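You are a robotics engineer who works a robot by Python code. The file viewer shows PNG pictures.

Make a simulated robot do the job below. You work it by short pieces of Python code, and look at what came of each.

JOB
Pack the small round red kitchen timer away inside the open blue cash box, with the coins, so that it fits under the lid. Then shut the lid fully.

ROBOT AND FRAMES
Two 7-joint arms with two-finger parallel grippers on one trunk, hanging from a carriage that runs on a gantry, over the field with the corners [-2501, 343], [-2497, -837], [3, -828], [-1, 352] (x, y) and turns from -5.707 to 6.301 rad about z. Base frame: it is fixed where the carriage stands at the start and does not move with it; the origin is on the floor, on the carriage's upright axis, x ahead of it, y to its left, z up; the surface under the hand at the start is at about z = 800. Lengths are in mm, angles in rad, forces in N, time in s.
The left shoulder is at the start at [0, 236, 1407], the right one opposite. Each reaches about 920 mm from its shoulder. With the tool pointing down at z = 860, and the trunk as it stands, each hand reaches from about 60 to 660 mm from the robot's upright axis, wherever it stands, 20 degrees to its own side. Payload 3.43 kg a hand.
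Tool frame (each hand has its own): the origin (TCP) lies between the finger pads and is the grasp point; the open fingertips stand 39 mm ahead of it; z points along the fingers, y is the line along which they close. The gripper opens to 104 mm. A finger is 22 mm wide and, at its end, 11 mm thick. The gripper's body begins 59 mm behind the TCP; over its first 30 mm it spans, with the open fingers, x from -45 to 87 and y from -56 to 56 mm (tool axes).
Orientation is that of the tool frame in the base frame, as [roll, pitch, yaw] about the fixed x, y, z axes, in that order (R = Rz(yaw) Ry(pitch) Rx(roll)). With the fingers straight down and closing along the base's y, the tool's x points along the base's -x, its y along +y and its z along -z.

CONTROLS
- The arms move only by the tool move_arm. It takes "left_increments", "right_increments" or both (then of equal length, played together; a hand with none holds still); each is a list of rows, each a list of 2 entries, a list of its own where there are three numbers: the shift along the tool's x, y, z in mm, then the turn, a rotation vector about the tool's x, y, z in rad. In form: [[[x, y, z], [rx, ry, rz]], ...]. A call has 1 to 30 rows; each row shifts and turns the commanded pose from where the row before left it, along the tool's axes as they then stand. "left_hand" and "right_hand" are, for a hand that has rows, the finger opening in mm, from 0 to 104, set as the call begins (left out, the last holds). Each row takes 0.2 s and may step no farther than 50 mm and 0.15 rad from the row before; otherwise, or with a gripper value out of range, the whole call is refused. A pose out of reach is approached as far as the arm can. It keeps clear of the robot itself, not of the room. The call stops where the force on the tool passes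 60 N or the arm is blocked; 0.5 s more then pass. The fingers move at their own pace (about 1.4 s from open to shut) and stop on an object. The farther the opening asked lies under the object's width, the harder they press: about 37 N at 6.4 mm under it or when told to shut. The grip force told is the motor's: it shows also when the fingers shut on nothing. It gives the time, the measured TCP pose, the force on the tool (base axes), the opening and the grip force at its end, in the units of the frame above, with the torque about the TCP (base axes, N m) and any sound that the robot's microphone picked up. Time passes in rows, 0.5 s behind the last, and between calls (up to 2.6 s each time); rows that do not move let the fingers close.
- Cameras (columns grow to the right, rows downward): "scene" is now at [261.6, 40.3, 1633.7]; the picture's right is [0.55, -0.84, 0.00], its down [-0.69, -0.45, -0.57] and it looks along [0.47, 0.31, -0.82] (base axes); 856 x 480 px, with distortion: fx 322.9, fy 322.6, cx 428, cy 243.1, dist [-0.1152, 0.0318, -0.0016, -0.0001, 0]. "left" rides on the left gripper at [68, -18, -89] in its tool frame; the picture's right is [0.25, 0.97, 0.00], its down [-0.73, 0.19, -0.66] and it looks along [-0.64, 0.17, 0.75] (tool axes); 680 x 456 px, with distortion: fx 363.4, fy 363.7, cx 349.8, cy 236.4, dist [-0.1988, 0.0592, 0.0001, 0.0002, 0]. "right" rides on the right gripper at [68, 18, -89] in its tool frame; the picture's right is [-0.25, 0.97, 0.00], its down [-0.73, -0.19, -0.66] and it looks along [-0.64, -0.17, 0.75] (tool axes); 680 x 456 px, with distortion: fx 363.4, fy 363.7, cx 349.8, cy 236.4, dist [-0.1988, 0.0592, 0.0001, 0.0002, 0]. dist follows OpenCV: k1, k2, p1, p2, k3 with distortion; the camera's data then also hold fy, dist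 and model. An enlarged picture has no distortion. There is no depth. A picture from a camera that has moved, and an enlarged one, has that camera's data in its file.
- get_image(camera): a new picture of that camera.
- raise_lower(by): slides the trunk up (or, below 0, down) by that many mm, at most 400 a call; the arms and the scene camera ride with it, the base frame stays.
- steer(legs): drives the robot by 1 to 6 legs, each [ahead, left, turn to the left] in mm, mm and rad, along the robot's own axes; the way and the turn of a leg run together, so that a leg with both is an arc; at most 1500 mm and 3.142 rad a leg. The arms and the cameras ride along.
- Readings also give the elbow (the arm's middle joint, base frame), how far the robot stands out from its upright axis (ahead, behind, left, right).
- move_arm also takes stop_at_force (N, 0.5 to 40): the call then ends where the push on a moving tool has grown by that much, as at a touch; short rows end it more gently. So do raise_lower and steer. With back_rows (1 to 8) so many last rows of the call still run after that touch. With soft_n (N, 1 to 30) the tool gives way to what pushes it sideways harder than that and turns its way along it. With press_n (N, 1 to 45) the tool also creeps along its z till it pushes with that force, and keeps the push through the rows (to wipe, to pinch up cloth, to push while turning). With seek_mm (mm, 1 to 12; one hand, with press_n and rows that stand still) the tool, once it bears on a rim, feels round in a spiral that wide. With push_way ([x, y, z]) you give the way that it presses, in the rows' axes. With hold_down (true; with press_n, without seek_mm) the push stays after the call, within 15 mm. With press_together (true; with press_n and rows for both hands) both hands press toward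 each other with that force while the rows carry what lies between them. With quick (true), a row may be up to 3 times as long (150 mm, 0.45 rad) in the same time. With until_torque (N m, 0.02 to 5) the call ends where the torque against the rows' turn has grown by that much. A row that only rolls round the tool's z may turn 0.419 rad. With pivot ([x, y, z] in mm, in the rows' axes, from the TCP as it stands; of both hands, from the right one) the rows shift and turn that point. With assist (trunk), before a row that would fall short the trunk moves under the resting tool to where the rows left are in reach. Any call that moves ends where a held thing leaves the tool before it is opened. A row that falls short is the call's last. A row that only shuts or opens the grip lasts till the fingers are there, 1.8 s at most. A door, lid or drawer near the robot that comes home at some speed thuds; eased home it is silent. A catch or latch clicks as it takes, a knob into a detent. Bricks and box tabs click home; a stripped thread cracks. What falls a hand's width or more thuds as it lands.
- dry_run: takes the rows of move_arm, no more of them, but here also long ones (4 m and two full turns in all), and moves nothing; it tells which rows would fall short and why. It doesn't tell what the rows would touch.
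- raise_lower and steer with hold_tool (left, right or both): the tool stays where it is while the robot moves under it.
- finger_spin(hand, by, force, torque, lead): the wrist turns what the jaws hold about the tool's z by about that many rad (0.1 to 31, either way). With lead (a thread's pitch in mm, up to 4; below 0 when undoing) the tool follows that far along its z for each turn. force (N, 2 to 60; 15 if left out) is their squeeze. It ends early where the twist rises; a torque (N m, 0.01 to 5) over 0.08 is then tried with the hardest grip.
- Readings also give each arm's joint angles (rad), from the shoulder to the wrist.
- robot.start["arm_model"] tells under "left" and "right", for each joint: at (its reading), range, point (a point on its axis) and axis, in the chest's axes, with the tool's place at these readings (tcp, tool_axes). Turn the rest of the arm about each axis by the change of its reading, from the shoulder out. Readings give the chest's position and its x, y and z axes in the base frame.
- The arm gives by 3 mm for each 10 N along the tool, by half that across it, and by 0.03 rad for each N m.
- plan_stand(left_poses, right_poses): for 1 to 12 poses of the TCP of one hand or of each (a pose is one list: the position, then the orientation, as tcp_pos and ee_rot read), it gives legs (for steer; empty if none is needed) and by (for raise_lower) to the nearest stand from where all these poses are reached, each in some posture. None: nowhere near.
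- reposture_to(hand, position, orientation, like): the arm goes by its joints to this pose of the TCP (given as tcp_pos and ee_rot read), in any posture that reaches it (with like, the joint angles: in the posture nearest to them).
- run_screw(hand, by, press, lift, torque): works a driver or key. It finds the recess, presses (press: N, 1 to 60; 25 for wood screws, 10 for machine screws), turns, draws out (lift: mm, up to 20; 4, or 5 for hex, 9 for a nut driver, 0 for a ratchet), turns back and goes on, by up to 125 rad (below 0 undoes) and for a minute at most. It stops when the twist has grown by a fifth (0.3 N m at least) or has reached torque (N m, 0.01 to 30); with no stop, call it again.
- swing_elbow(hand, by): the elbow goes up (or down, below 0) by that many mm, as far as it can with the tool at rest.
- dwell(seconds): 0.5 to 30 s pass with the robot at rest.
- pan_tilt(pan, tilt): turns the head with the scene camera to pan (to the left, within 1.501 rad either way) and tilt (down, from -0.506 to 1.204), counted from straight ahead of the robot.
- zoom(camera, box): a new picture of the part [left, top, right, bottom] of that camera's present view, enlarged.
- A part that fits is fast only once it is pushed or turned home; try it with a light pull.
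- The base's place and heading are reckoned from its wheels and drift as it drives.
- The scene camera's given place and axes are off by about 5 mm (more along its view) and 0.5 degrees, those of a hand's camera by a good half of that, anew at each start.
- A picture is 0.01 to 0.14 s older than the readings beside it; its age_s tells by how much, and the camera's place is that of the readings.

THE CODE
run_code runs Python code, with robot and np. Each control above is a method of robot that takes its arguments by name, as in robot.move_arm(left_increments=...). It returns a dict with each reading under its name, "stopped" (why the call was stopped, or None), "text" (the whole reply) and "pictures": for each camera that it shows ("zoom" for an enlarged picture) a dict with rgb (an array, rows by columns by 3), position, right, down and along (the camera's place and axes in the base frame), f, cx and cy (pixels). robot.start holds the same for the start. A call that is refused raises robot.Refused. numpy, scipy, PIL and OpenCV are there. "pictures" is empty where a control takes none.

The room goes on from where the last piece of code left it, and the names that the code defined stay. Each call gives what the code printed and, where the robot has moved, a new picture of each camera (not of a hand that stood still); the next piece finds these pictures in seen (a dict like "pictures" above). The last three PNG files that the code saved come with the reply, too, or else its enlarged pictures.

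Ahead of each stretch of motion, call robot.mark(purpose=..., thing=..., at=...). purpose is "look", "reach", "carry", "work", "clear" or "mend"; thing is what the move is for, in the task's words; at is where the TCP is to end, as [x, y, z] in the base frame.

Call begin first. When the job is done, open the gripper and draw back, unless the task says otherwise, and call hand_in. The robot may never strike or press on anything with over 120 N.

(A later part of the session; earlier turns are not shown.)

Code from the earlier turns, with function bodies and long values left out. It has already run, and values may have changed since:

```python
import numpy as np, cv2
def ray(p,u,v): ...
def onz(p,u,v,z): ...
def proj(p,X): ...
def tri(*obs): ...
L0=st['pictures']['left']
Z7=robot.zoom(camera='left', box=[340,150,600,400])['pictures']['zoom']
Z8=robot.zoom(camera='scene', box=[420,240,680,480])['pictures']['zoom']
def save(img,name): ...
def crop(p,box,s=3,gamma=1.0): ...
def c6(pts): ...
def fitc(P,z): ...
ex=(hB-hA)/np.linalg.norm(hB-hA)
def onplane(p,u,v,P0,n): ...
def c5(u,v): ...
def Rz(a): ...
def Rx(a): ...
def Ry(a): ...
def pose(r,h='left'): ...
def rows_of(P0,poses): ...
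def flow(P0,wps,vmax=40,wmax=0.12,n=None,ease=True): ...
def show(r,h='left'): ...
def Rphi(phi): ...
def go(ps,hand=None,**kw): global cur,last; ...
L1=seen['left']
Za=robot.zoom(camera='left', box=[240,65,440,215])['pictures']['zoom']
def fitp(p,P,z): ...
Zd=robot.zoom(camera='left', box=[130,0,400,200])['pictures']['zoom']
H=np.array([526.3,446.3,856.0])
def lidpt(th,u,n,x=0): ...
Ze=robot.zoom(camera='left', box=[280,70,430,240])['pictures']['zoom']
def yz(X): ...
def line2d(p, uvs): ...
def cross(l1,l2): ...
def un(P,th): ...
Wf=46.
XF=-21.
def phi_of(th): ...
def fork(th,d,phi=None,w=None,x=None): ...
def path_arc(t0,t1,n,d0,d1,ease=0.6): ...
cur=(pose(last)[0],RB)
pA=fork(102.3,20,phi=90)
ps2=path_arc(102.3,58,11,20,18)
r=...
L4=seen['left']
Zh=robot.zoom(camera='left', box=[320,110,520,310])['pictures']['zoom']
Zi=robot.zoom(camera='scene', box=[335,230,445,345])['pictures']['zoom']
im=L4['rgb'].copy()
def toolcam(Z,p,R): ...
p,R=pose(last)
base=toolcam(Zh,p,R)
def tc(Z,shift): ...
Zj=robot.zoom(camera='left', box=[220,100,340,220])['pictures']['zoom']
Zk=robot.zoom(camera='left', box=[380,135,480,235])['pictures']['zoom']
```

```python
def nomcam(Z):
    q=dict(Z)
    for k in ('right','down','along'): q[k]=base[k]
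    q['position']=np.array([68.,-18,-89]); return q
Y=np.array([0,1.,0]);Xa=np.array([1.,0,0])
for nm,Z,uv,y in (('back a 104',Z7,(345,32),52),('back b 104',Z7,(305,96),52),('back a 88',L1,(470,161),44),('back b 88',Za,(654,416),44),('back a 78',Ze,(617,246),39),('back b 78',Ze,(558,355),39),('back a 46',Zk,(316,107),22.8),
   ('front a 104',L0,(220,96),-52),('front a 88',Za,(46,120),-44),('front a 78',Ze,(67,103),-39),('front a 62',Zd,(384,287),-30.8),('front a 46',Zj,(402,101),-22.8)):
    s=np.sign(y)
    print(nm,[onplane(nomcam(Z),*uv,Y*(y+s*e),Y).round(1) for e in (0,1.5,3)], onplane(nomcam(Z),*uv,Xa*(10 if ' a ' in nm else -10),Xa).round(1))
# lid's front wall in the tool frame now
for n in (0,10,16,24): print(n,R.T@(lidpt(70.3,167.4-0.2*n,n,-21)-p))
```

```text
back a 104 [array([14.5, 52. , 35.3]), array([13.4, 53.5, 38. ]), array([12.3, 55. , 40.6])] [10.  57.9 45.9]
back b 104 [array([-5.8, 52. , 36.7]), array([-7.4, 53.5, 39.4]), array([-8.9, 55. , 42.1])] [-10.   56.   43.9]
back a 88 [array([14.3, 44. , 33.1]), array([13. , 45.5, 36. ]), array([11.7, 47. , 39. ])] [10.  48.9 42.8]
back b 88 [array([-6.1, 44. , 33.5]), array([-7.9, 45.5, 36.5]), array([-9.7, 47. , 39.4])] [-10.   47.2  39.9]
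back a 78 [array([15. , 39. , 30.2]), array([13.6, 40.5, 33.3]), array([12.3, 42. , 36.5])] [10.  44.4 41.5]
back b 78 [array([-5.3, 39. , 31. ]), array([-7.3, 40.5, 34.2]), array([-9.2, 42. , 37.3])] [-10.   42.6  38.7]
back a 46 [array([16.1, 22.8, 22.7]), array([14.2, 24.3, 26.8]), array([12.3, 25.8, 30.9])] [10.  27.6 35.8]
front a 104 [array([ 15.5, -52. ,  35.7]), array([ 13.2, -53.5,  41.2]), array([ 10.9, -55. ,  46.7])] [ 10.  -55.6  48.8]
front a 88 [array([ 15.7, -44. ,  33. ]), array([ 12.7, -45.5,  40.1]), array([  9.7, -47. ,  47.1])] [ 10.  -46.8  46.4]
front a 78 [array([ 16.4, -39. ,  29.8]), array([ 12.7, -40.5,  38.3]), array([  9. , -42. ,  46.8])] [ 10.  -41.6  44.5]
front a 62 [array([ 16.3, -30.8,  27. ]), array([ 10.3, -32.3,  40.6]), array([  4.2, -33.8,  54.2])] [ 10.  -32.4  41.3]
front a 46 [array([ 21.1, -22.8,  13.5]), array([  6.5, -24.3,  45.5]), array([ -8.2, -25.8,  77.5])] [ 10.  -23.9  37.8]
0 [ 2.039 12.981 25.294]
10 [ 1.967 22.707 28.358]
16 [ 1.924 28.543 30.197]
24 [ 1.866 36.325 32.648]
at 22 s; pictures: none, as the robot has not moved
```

```python
def tipz(w): return 39-0.175*(104-w)
def backtip(th,u,n,phi,w=46.):
    R=Rphi(phi);return lidpt(th,u,n,XF)-R[:,2]*tipz(w)-R[:,1]*w/2,R
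def tips(P,th,w=46.):
    p,R=P
    return [un(yz(p+R[:,2]*tipz(w)+s*R[:,1]*w/2),th).round(1) for s in (-1,1)]
print('cmd',tips(cur,70.3),'meas',tips(pose(last),70.3))
wp=[(163.5,11,58),(165,12,51),(169,20,48),(169,32,49),(164,40,52),(156,43,54)]
ps=[backtip(70.3,*w) for w in wp]
for P in ps:
    f,b=tips(P,70.3);print(P[0].round(1),f,round(np.linalg.norm(f),1),b)
print([(np.round(np.linalg.norm(r[0]),1),np.round(np.linalg.norm(r[1]),3)) for r in rows_of(cur,ps)])
robot.mark(purpose='mend',thing='lid of the blue cash box',at=ps[-1][0].round().tolist())
r=go(ps)
print(tips(pose(last),70.3));print(r['text'][-200:])
```

```text
cmd [array([155.7, -34.9]), array([160.2,  10.9])] meas [array([160. , -35.4]), array([164.9,  10.4])]
[ 510.6  365.5 1025.9] [153.7 -33.9] 157.4 [163.5  11. ]
[ 510.6  364.7 1023.3] [149.8 -31.4] 153.1 [165.  12.]
[ 510.2  370.5 1027.9] [151.5 -22.6] 153.2 [169.  20.]
[ 509.5  381.9 1032.6] [152.3 -10.9] 152.7 [169.  32.]
[ 508.9  391.5 1032.5] [149.6  -3.7] 149.6 [164.  40.]
[ 508.5  397.4 1027.2] [143.1  -1.2] 143.1 [156.  43.]
[(np.float64(2.8), np.float64(0.119)), (np.float64(2.7), np.float64(0.122)), (np.float64(7.4), np.float64(0.052)), (np.float64(12.3), np.float64(0.017)), (np.float64(9.6), np.float64(0.052)), (np.float64(7.9), np.float64(0.035))]
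t 23.7 stopped None
  tcp_pos [508.5, 396.9, 1025.8]
  ee_rot [2.516, 0.0, -3.075]
  contact_force [0.3, -0.4, -0.4]
  moment [0.02, 0.0, -0.03]
  gripper_width 46.0
  finger_force 0.2
  joint angles [0.07, 0.195, 0.339, 1.323, 1.682, 2.257, 2.155]
  elbow [143.9, 246.7, 1130.3]
[array([142. ,  -2.1]), array([154.8,  42. ])]
g: [-0.0, 3.2, -0.002]
stands out: [678.0, 94.0, 442.0, 461.0]
chest position: [-0.2, -0.2, 1406.4]
chest axes: [[1.0, 0.0, 0.0], [0.0, 1.0, -0.0001], [0.0, 0.0001, 1.0]]
head pan, tilt: [0.578, 0.97]
at 24 s; pictures: scene, left
```

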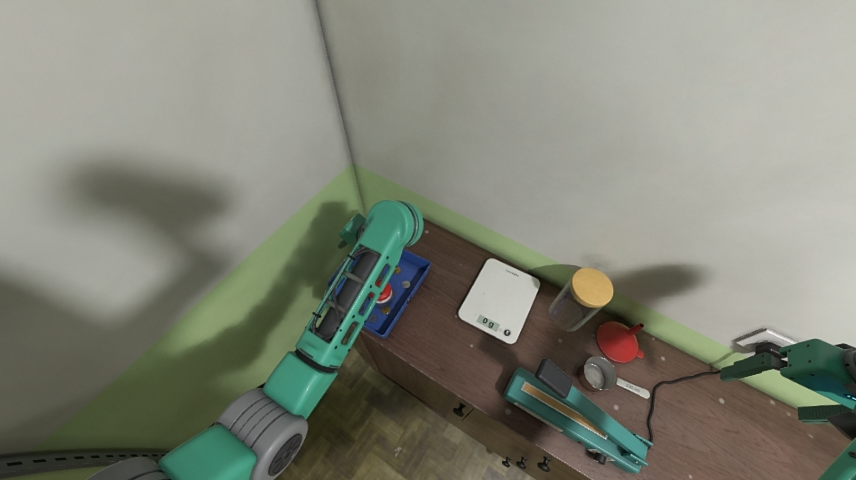

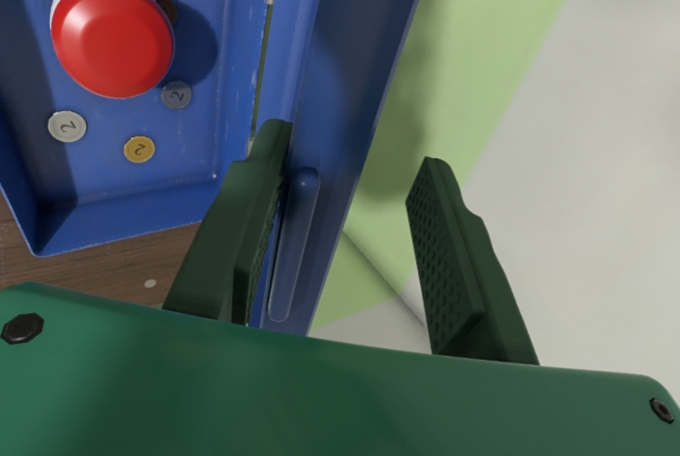

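```python
L5=seen['left']
def overlay(L,ths,name,s=1.8):
    im=cv2.resize(L['rgb'],None,fx=s,fy=s,interpolation=cv2.INTER_CUBIC)
    def dot(X,col,r=1):
        for u,v in proj(L,X): 
            if abs(u)<5000 and abs(v)<5000: cv2.circle(im,(int((u+.5)*s),int((v+.5)*s)),r,col,-1 if r<3 else 1)
    for th,col in zip(ths,((255,0,0),(255,255,0),(0,255,0))):
        dot([lidpt(th,167.4,0,x) for x in np.linspace(-90,115,30)],col)
        dot([lidpt(th,169,6,x) for x in (-32.5,33.7)],col,4)
    dot([lidpt(0,0,0,x) for x in np.linspace(-120,120,25)],(255,255,255))
    dot([lidpt(0,166.5,-3.5,x) for x in np.linspace(-90,115,30)],(0,255,255))
    save(im,name)
overlay(L5,(64,67,70.3),'o1.png')
p,R=pose(last)
for th in (66,67,68): print(th,R.T@(lidpt(th,167.4,0,XF)-p))
```

```text
66 [  0.01  -26.063   1.987]
67 [  0.008 -23.209   2.611]
68 [  0.005 -20.366   3.286]
at 24 s; pictures: o1.png
```

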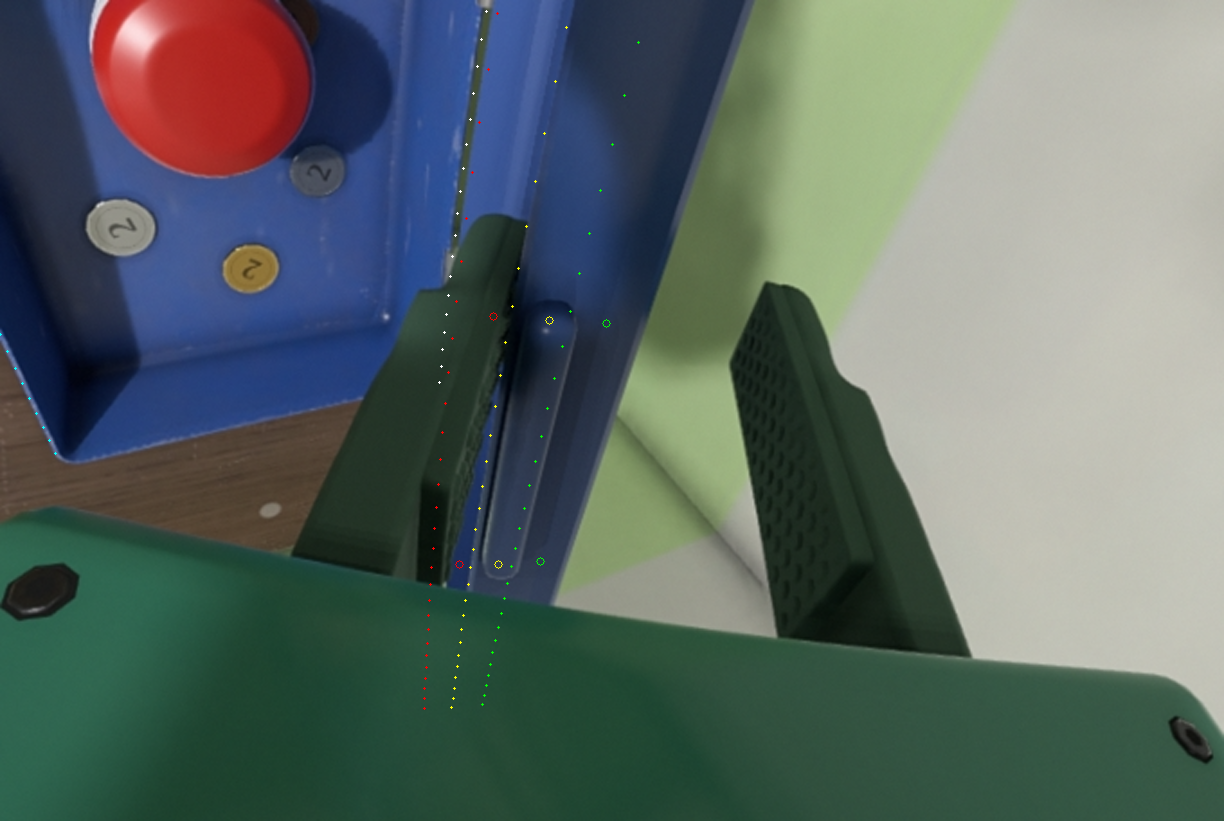

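```python
def fork(th,d,phi,w=46.,x=XF):
    R=Rphi(phi); return lidpt(th,167.4,0,x)+R[:,2]*(d-tipz(w))+R[:,1]*w/2, R
cur=(pose(last)[0],cur[1])
n=15;t=np.arange(1,n+1)/n;t=0.35*t+0.65*(0.5-0.5*np.cos(np.pi*t))
ps=[fork(67+(9-67)*x,26+(11-26)*x,54+(35-54)*x) for x in t]
print([(np.round(np.linalg.norm(r[0]),1)) for r in rows_of(cur,ps)])
d=robot.dry_run(left_increments=rows_of(cur,ps+[fork(0,0,35),fork(-5,-5,35)]))['text'];print(d)
if 'every row is in reach' in d:
    robot.mark(purpose='work',thing='lid of the blue cash box',at=ps[-1][0].round().tolist())
    r=go(ps); print(ps[-1][0])
```

```text
[np.float64(5.7), np.float64(7.8), np.float64(10.1), np.float64(12.1), np.float64(13.7), np.float64(14.8), np.float64(15.5), np.float64(15.7), np.float64(15.3), np.float64(14.5), np.float64(13.2), np.float64(11.6), np.float64(9.6), np.float64(7.4), np.float64(5.1)]
every row is in reach
t 27.2 stopped None
  tcp_pos [513.5, 277.6, 910.0]
  ee_rot [2.179, 0.0, -3.073]
  contact_force [-1.3, -0.1, -2.7]
  moment [-0.05, 0.01, 0.02]
  gripper_width 46.5
  finger_force 0.4
  joint angles [-0.246, 0.435, 0.066, 0.894, 1.497, 2.133, 2.733]
  elbow [173.1, 190.6, 1136.0]
[516.301 278.512 911.266]
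at 27 s; pictures: scene, left
```

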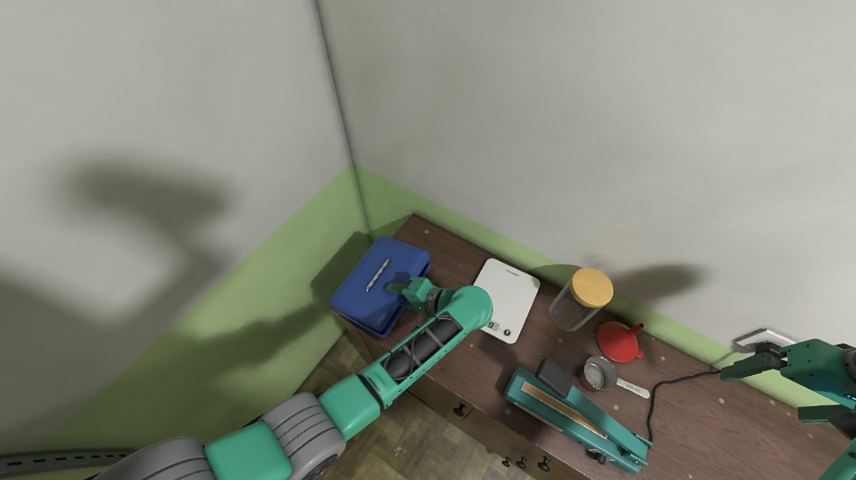

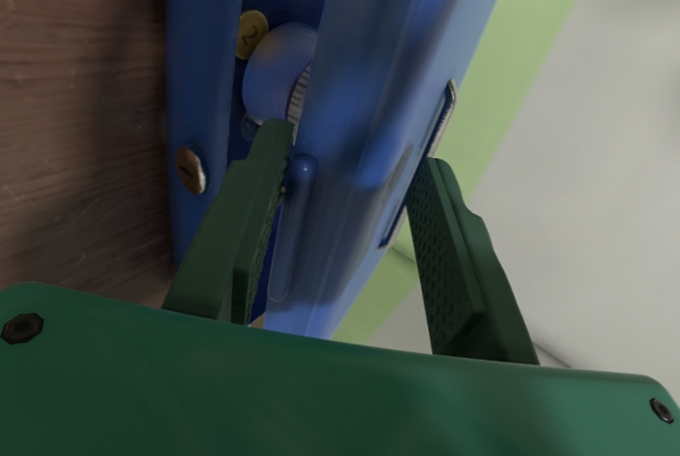

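```python
L6=seen['left']
overlay(L6,(7,8.5,10),'o1.png')
p,R=pose(last)
print(tips((p,R),0),tips((p,R),8.5))
for th in (8,8.5,9): print(th,R.T@(lidpt(th,167.4,0,XF)-p))
Zl=robot.zoom(camera='left', box=[160,70,380,260])['pictures']['zoom'];save(Zl['rgb'],'o2.png')
Zm=robot.zoom(camera='scene', box=[325,230,445,345])['pictures']['zoom'];save(Zm['rgb'],'o3.png')
print('tab near',onplane(L6,304,163,lidpt(0,0,0,-30),ex), yz(onplane(L6,304,163,lidpt(0,0,0,-30),ex)))
print('lock',yz(onplane(L6,189,170,H,ex)))
```

```text
[array([157. ,  18.6]), array([130.7,  56.4])] [array([158. ,  -4.8]), array([137.6,  36.5])]
8 [ -2.86  -24.216  18.951]
8.5 [ -2.861 -22.91   18.297]
9 [ -2.861 -21.598  17.654]
tab near [507.09  281.426 887.295] [-163.256   31.295]
lock [-169.028  -23.094]
at 27 s; pictures: o1.png, o2.png, o3.png
```

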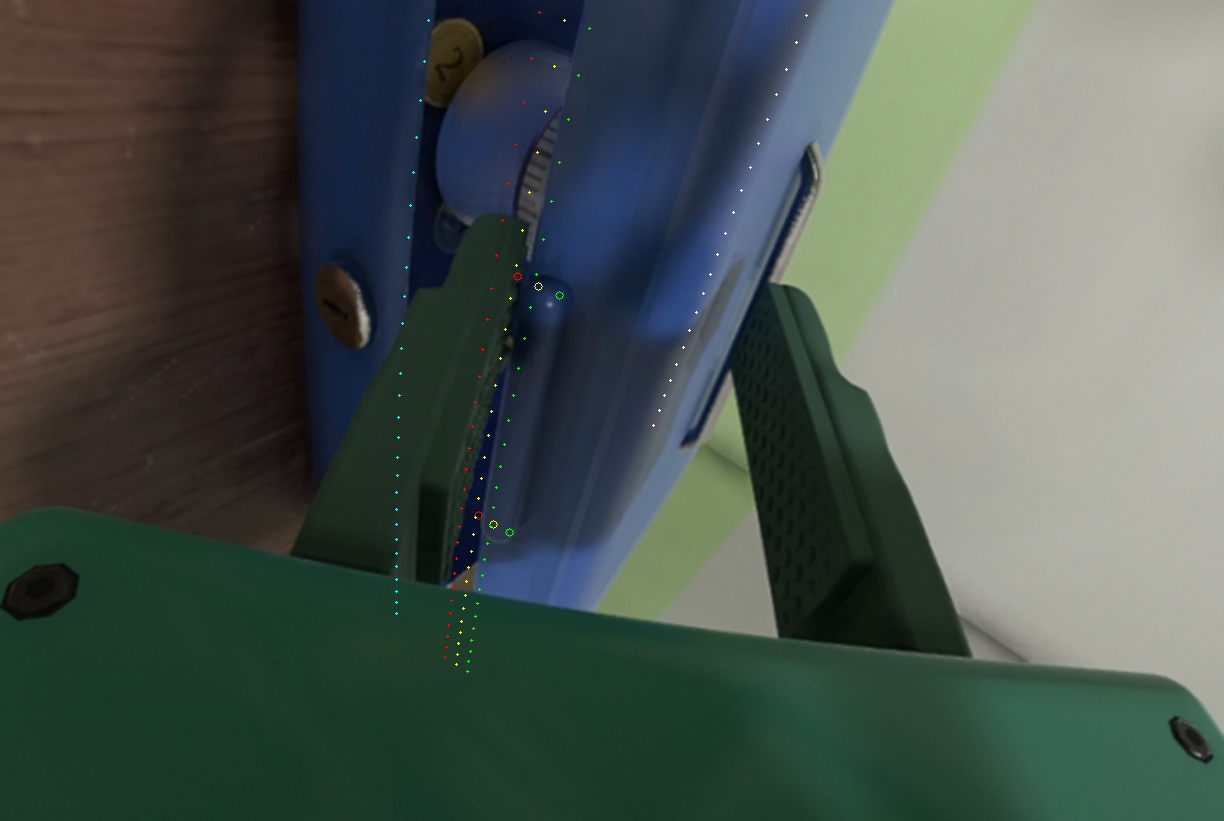

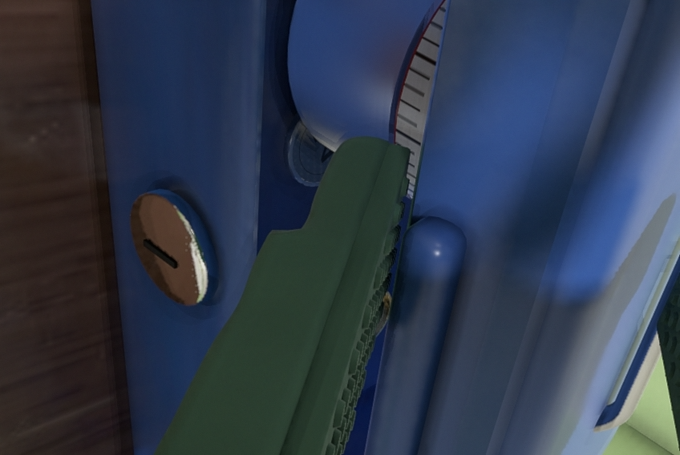

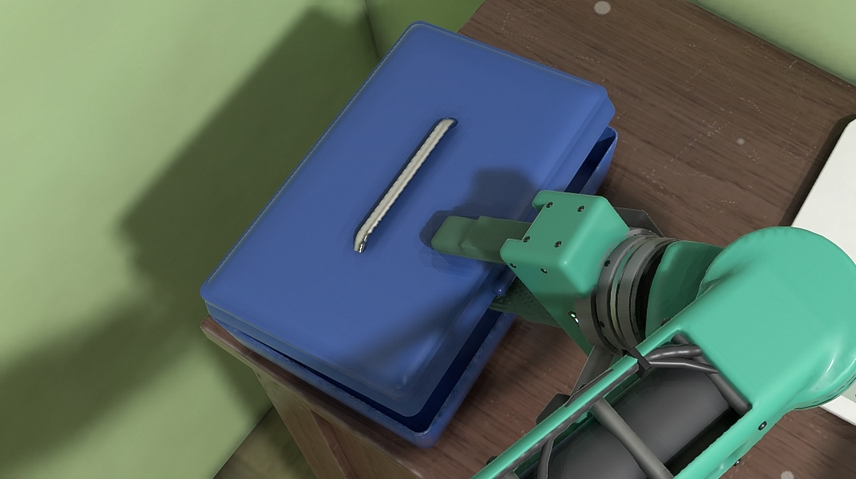

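```python
def fronttip(u,z,phi=35,w=46.,x=-23.):
    R=Rphi(phi);return lidpt(0,u,z,x)-R[:,2]*tipz(w)+R[:,1]*w/2,R
cur=(pose(last)[0],cur[1])
ps=[fronttip(*q) for q in ((158.3,17),(160.3,14),(162,11),(163.3,8),(164.2,5.5),(164.8,3.5),(165.3,2),(166,0.8),(167,0),(168.3,-0.8),(169.7,-2),(171,-4))]
robot.mark(purpose='work',thing='lid of the blue cash box',at=fronttip(172,-13)[0].round().tolist())
r=go(ps); print(r['text'][-260:]); print(tips(pose(last),0))
if r['stopped'] is None and np.linalg.norm(r['left_contact_force'])<4:
    r=go([fronttip(172,z) for z in np.arange(-6,-22,-2.)],stop_at_force=8); print(r['text']); print(tips(pose(last),0))
```

```text
t 29.9 stopped None
  tcp_pos [517.3, 264.9, 888.2]
  ee_rot [2.182, 0.002, -3.074]
  contact_force [-0.4, -0.5, -1.3]
  moment [-0.04, -0.02, -0.01]
  gripper_width 46.5
  finger_force 0.5
  joint angles [-0.271, 0.525, 0.005, 0.778, 1.546, 2.075, 2.848]
  elbow [188.6, 182.6, 1148.8]
heard: click
 up): [-500.0, 140.0]
robot x, y, heading: [-0.0, 3.2, -0.002]
stands out: [678.0, 94.0, 323.0, 461.0]
chest position: [-0.3, -0.1, 1406.5]
chest axes: [[1.0, 0.0, -0.0001], [0.0, 1.0, -0.0001], [0.0001, 0.0001, 1.0]]
head pan, tilt: [0.578, 0.97]
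heard: click
[array([170. ,  -3.2]), array([143.6,  34.5])]
t 31.9 stopped stopped in row 7 (left hand): the force on the tool changed by as much as was asked; the commanded pose now lies on the row's line, as far along as the tool got
  tcp_pos [518.1, 264.8, 880.6]
  ee_rot [2.179, 0.001, -3.074]
  contact_force [-0.8, -0.5, 1.0]
  moment [0.0, -0.01, -0.01]
  gripper_width 45.9
  finger_force 0.1
  joint angles [-0.271, 0.565, -0.024, 0.726, 1.569, 2.04, 2.901]
  elbow [191.8, 181.4, 1149.5]
time_s: 31.9
left_tcp_pos: [518.1, 264.8, 880.6]
left_ee_rot: [2.179, 0.001, -3.074]
left_contact_force: [-0.8, -0.5, 1.0]
left_moment: [0.0, -0.01, -0.01]
left_gripper_width: 45.9
left_finger_force: 0.1
left_joint angles: [-0.271, 0.565, -0.024, 0.726, 1.569, 2.04, 2.901]
left_elbow: [191.8, 181.4, 1149.5]
right_tcp_pos: [621.1, -395.1, 1134.7]
right_ee_rot: [3.14, -0.001, 3.142]
right_contact_force: [-0.4, -0.1, -0.1]
right_moment: [0.0, 0.03, 0.03]
right_gripper_width: 103.8
right_finger_force: 0.1
right_joint angles: [0.25, 0.965, -0.108, 1.115, 2.082, 2.594, 1.833]
right_elbow: [272.7, -304.2, 1236.6]
left joints allow a turn about the tool's z of: [6.109, 0.0]
trunk travel left (down, up): [-500.0, 140.0]
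robot x, y, heading: [-0.0, 3.2, -0.002]
stands out: [678.0, 94.0, 323.0, 460.0]
chest position: [-0.2, -0.1, 1406.4]
chest axes: [[1.0, -0.0001, 0.0], [0.0001, 1.0, 0.0], [0.0, 0.0, 1.0]]
head pan, tilt: [0.578, 0.97]
stopped in row 7 (left hand): the force on the tool changed by as much as was asked; the commanded pose now lies on the row's line, as far along as the tool got
[array([170. , -10.8]), array([143.8,  27. ])]
at 32 s; pictures: scene, left
```

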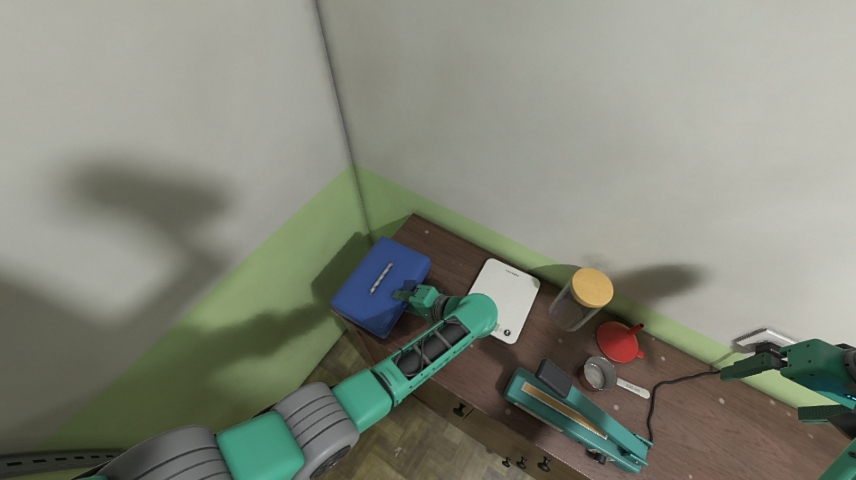

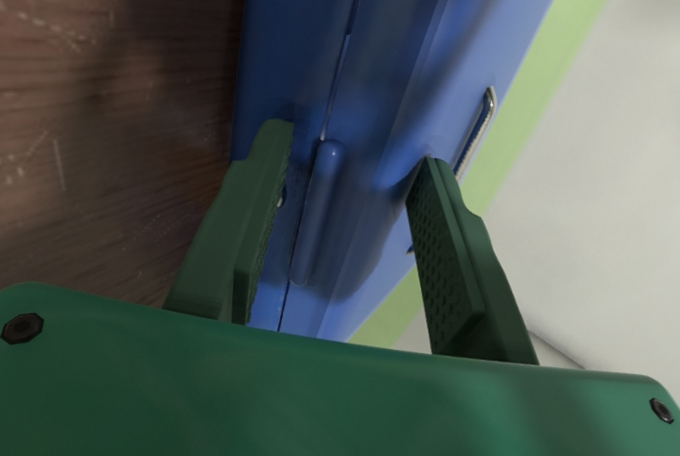

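```python
L7=seen['left']
overlay(L7,(0,1,2),'o1.png')
Zn=robot.zoom(camera='left', box=[280,0,420,140])['pictures']['zoom'];save(Zn['rgb'],'o2.png')
Zo=robot.zoom(camera='scene', box=[325,230,445,345])['pictures']['zoom'];save(Zo['rgb'],'o3.png')
```

```text
at 32 s; pictures: o1.png, o2.png, o3.png
```

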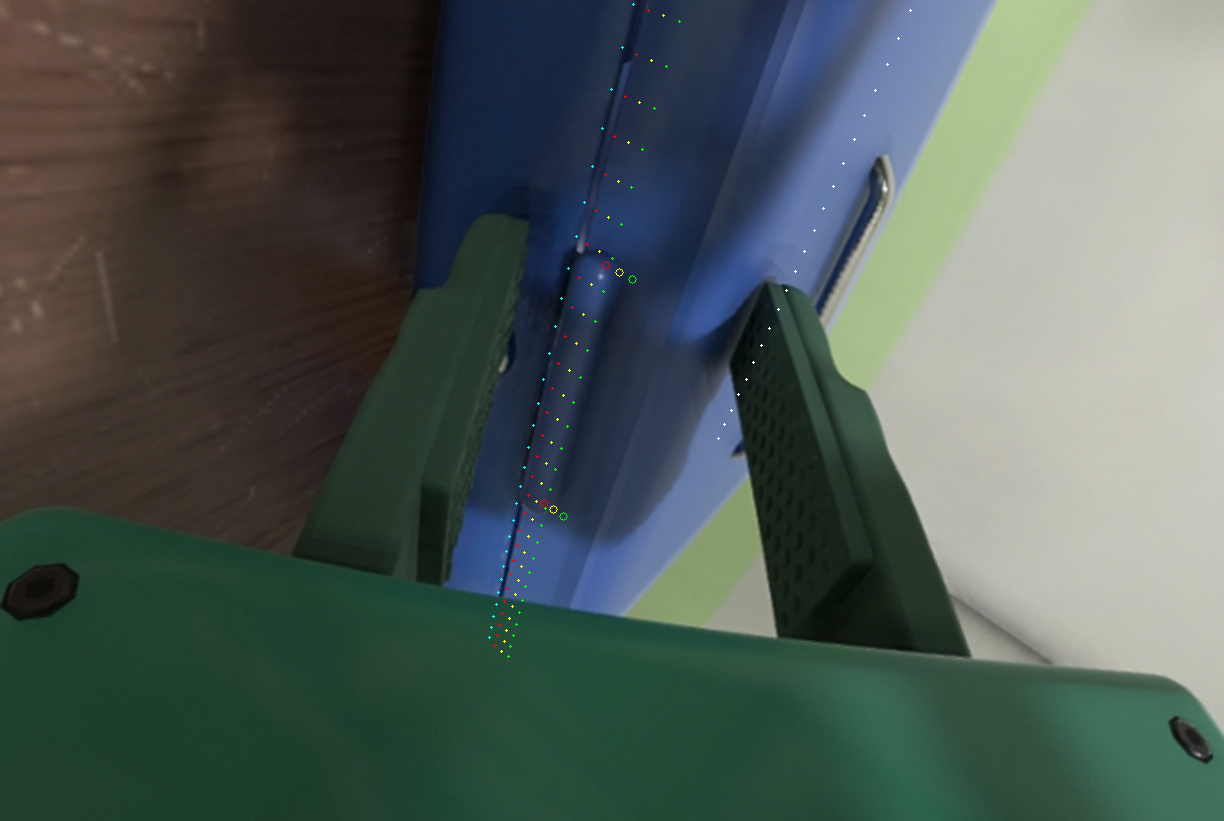

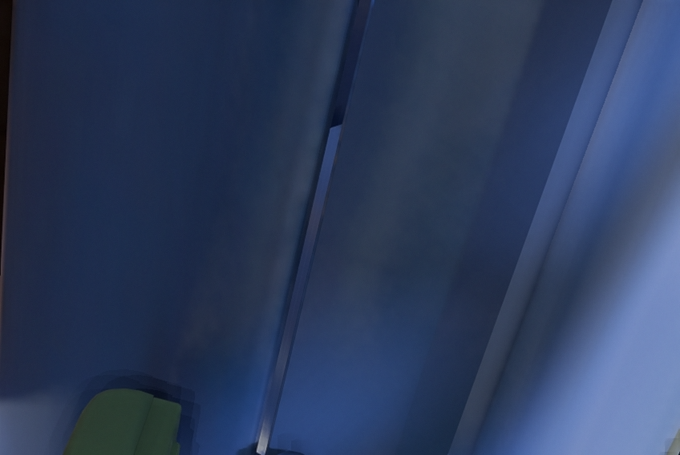

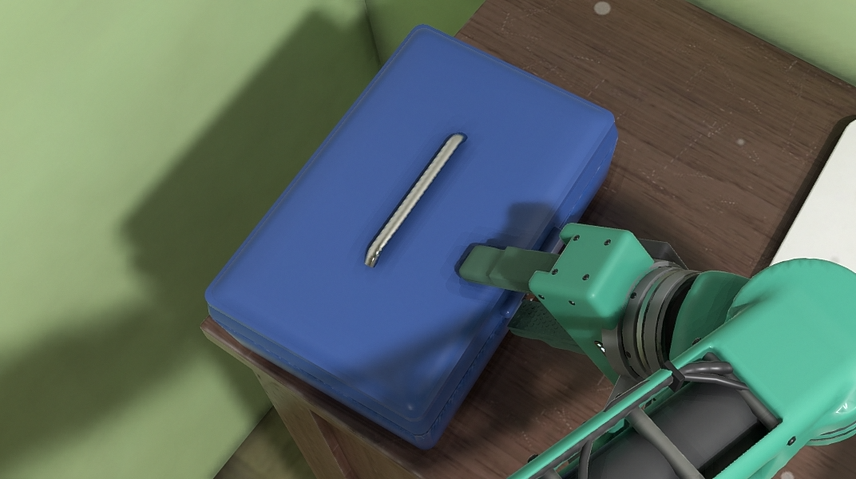

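```python
cur=pose(last)
a=cur[1][:,2]
end=np.array([440,195,1010.])
robot.mark(purpose='clear',thing='lid of the blue cash box',at=end.tolist())
r=go(flow(cur,[(cur[0]-a*30+np.array([0,0,6]),Rphi(38)),(end,Rphi(68))],vmax=30,wmax=0.1),hand=104)
```

```text
t 34.0 stopped None
  tcp_pos [440.9, 195.8, 1010.2]
  ee_rot [2.765, -0.002, -3.082]
  contact_force [-0.5, -0.7, 0.2]
  moment [0.02, -0.03, 0.01]
  gripper_width 103.5
  finger_force 0.0
  joint angles [-0.262, -0.045, 0.48, 1.489, 1.583, 2.712, 2.147]
  elbow [91.9, 212.1, 1113.3]
at 34 s; pictures: scene, left
```

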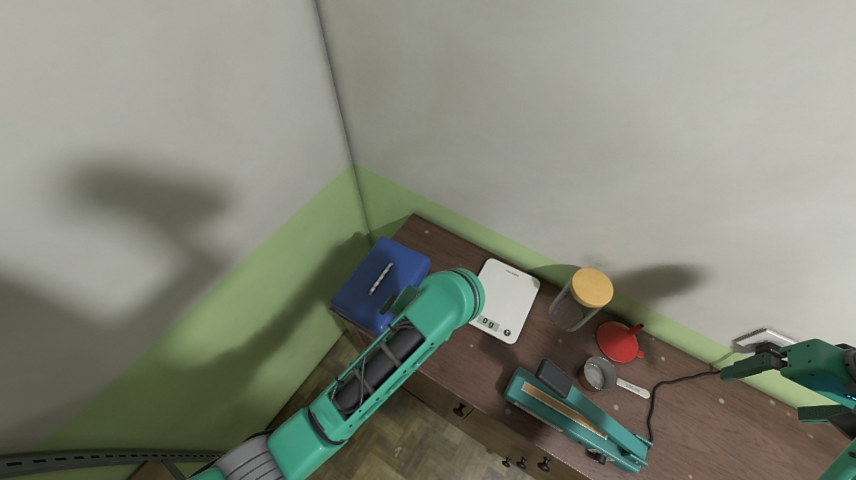

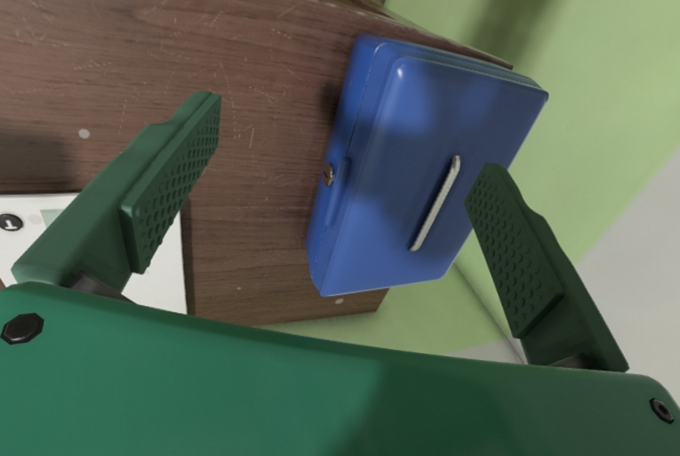

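```python
Zp=robot.zoom(camera='left', box=[300,15,560,200])['pictures']['zoom'];save(Zp['rgb'],'o1.png')
Zq=robot.zoom(camera='scene', box=[420,240,680,480])['pictures']['zoom']
save(np.vstack([Z8['rgb'],Zq['rgb']]),'o2.png')
print('lock',yz(onplane(seen['left'],328,175,H,ex)))
```

```text
lock [-168.688  -20.464]
at 34 s; pictures: o1.png, o2.png
```

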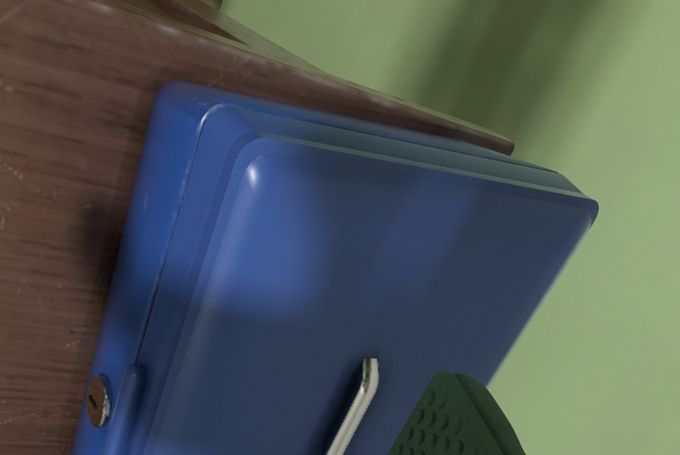

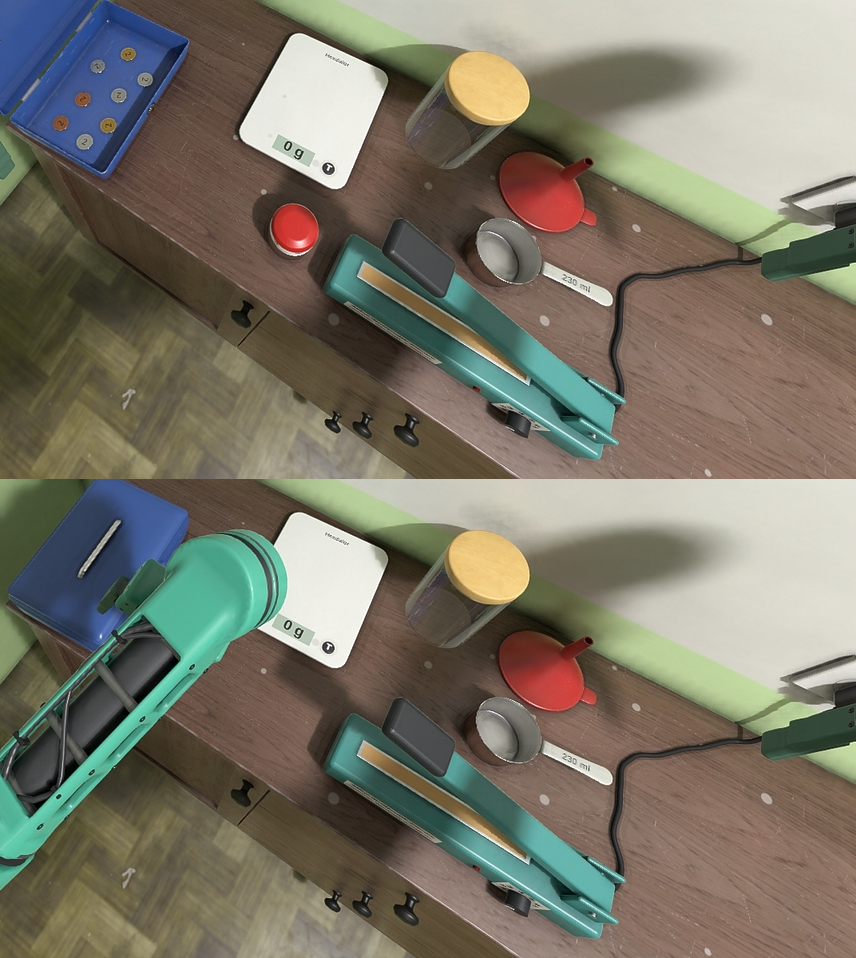

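Request:
hand_in()

```text
Handed in.
```

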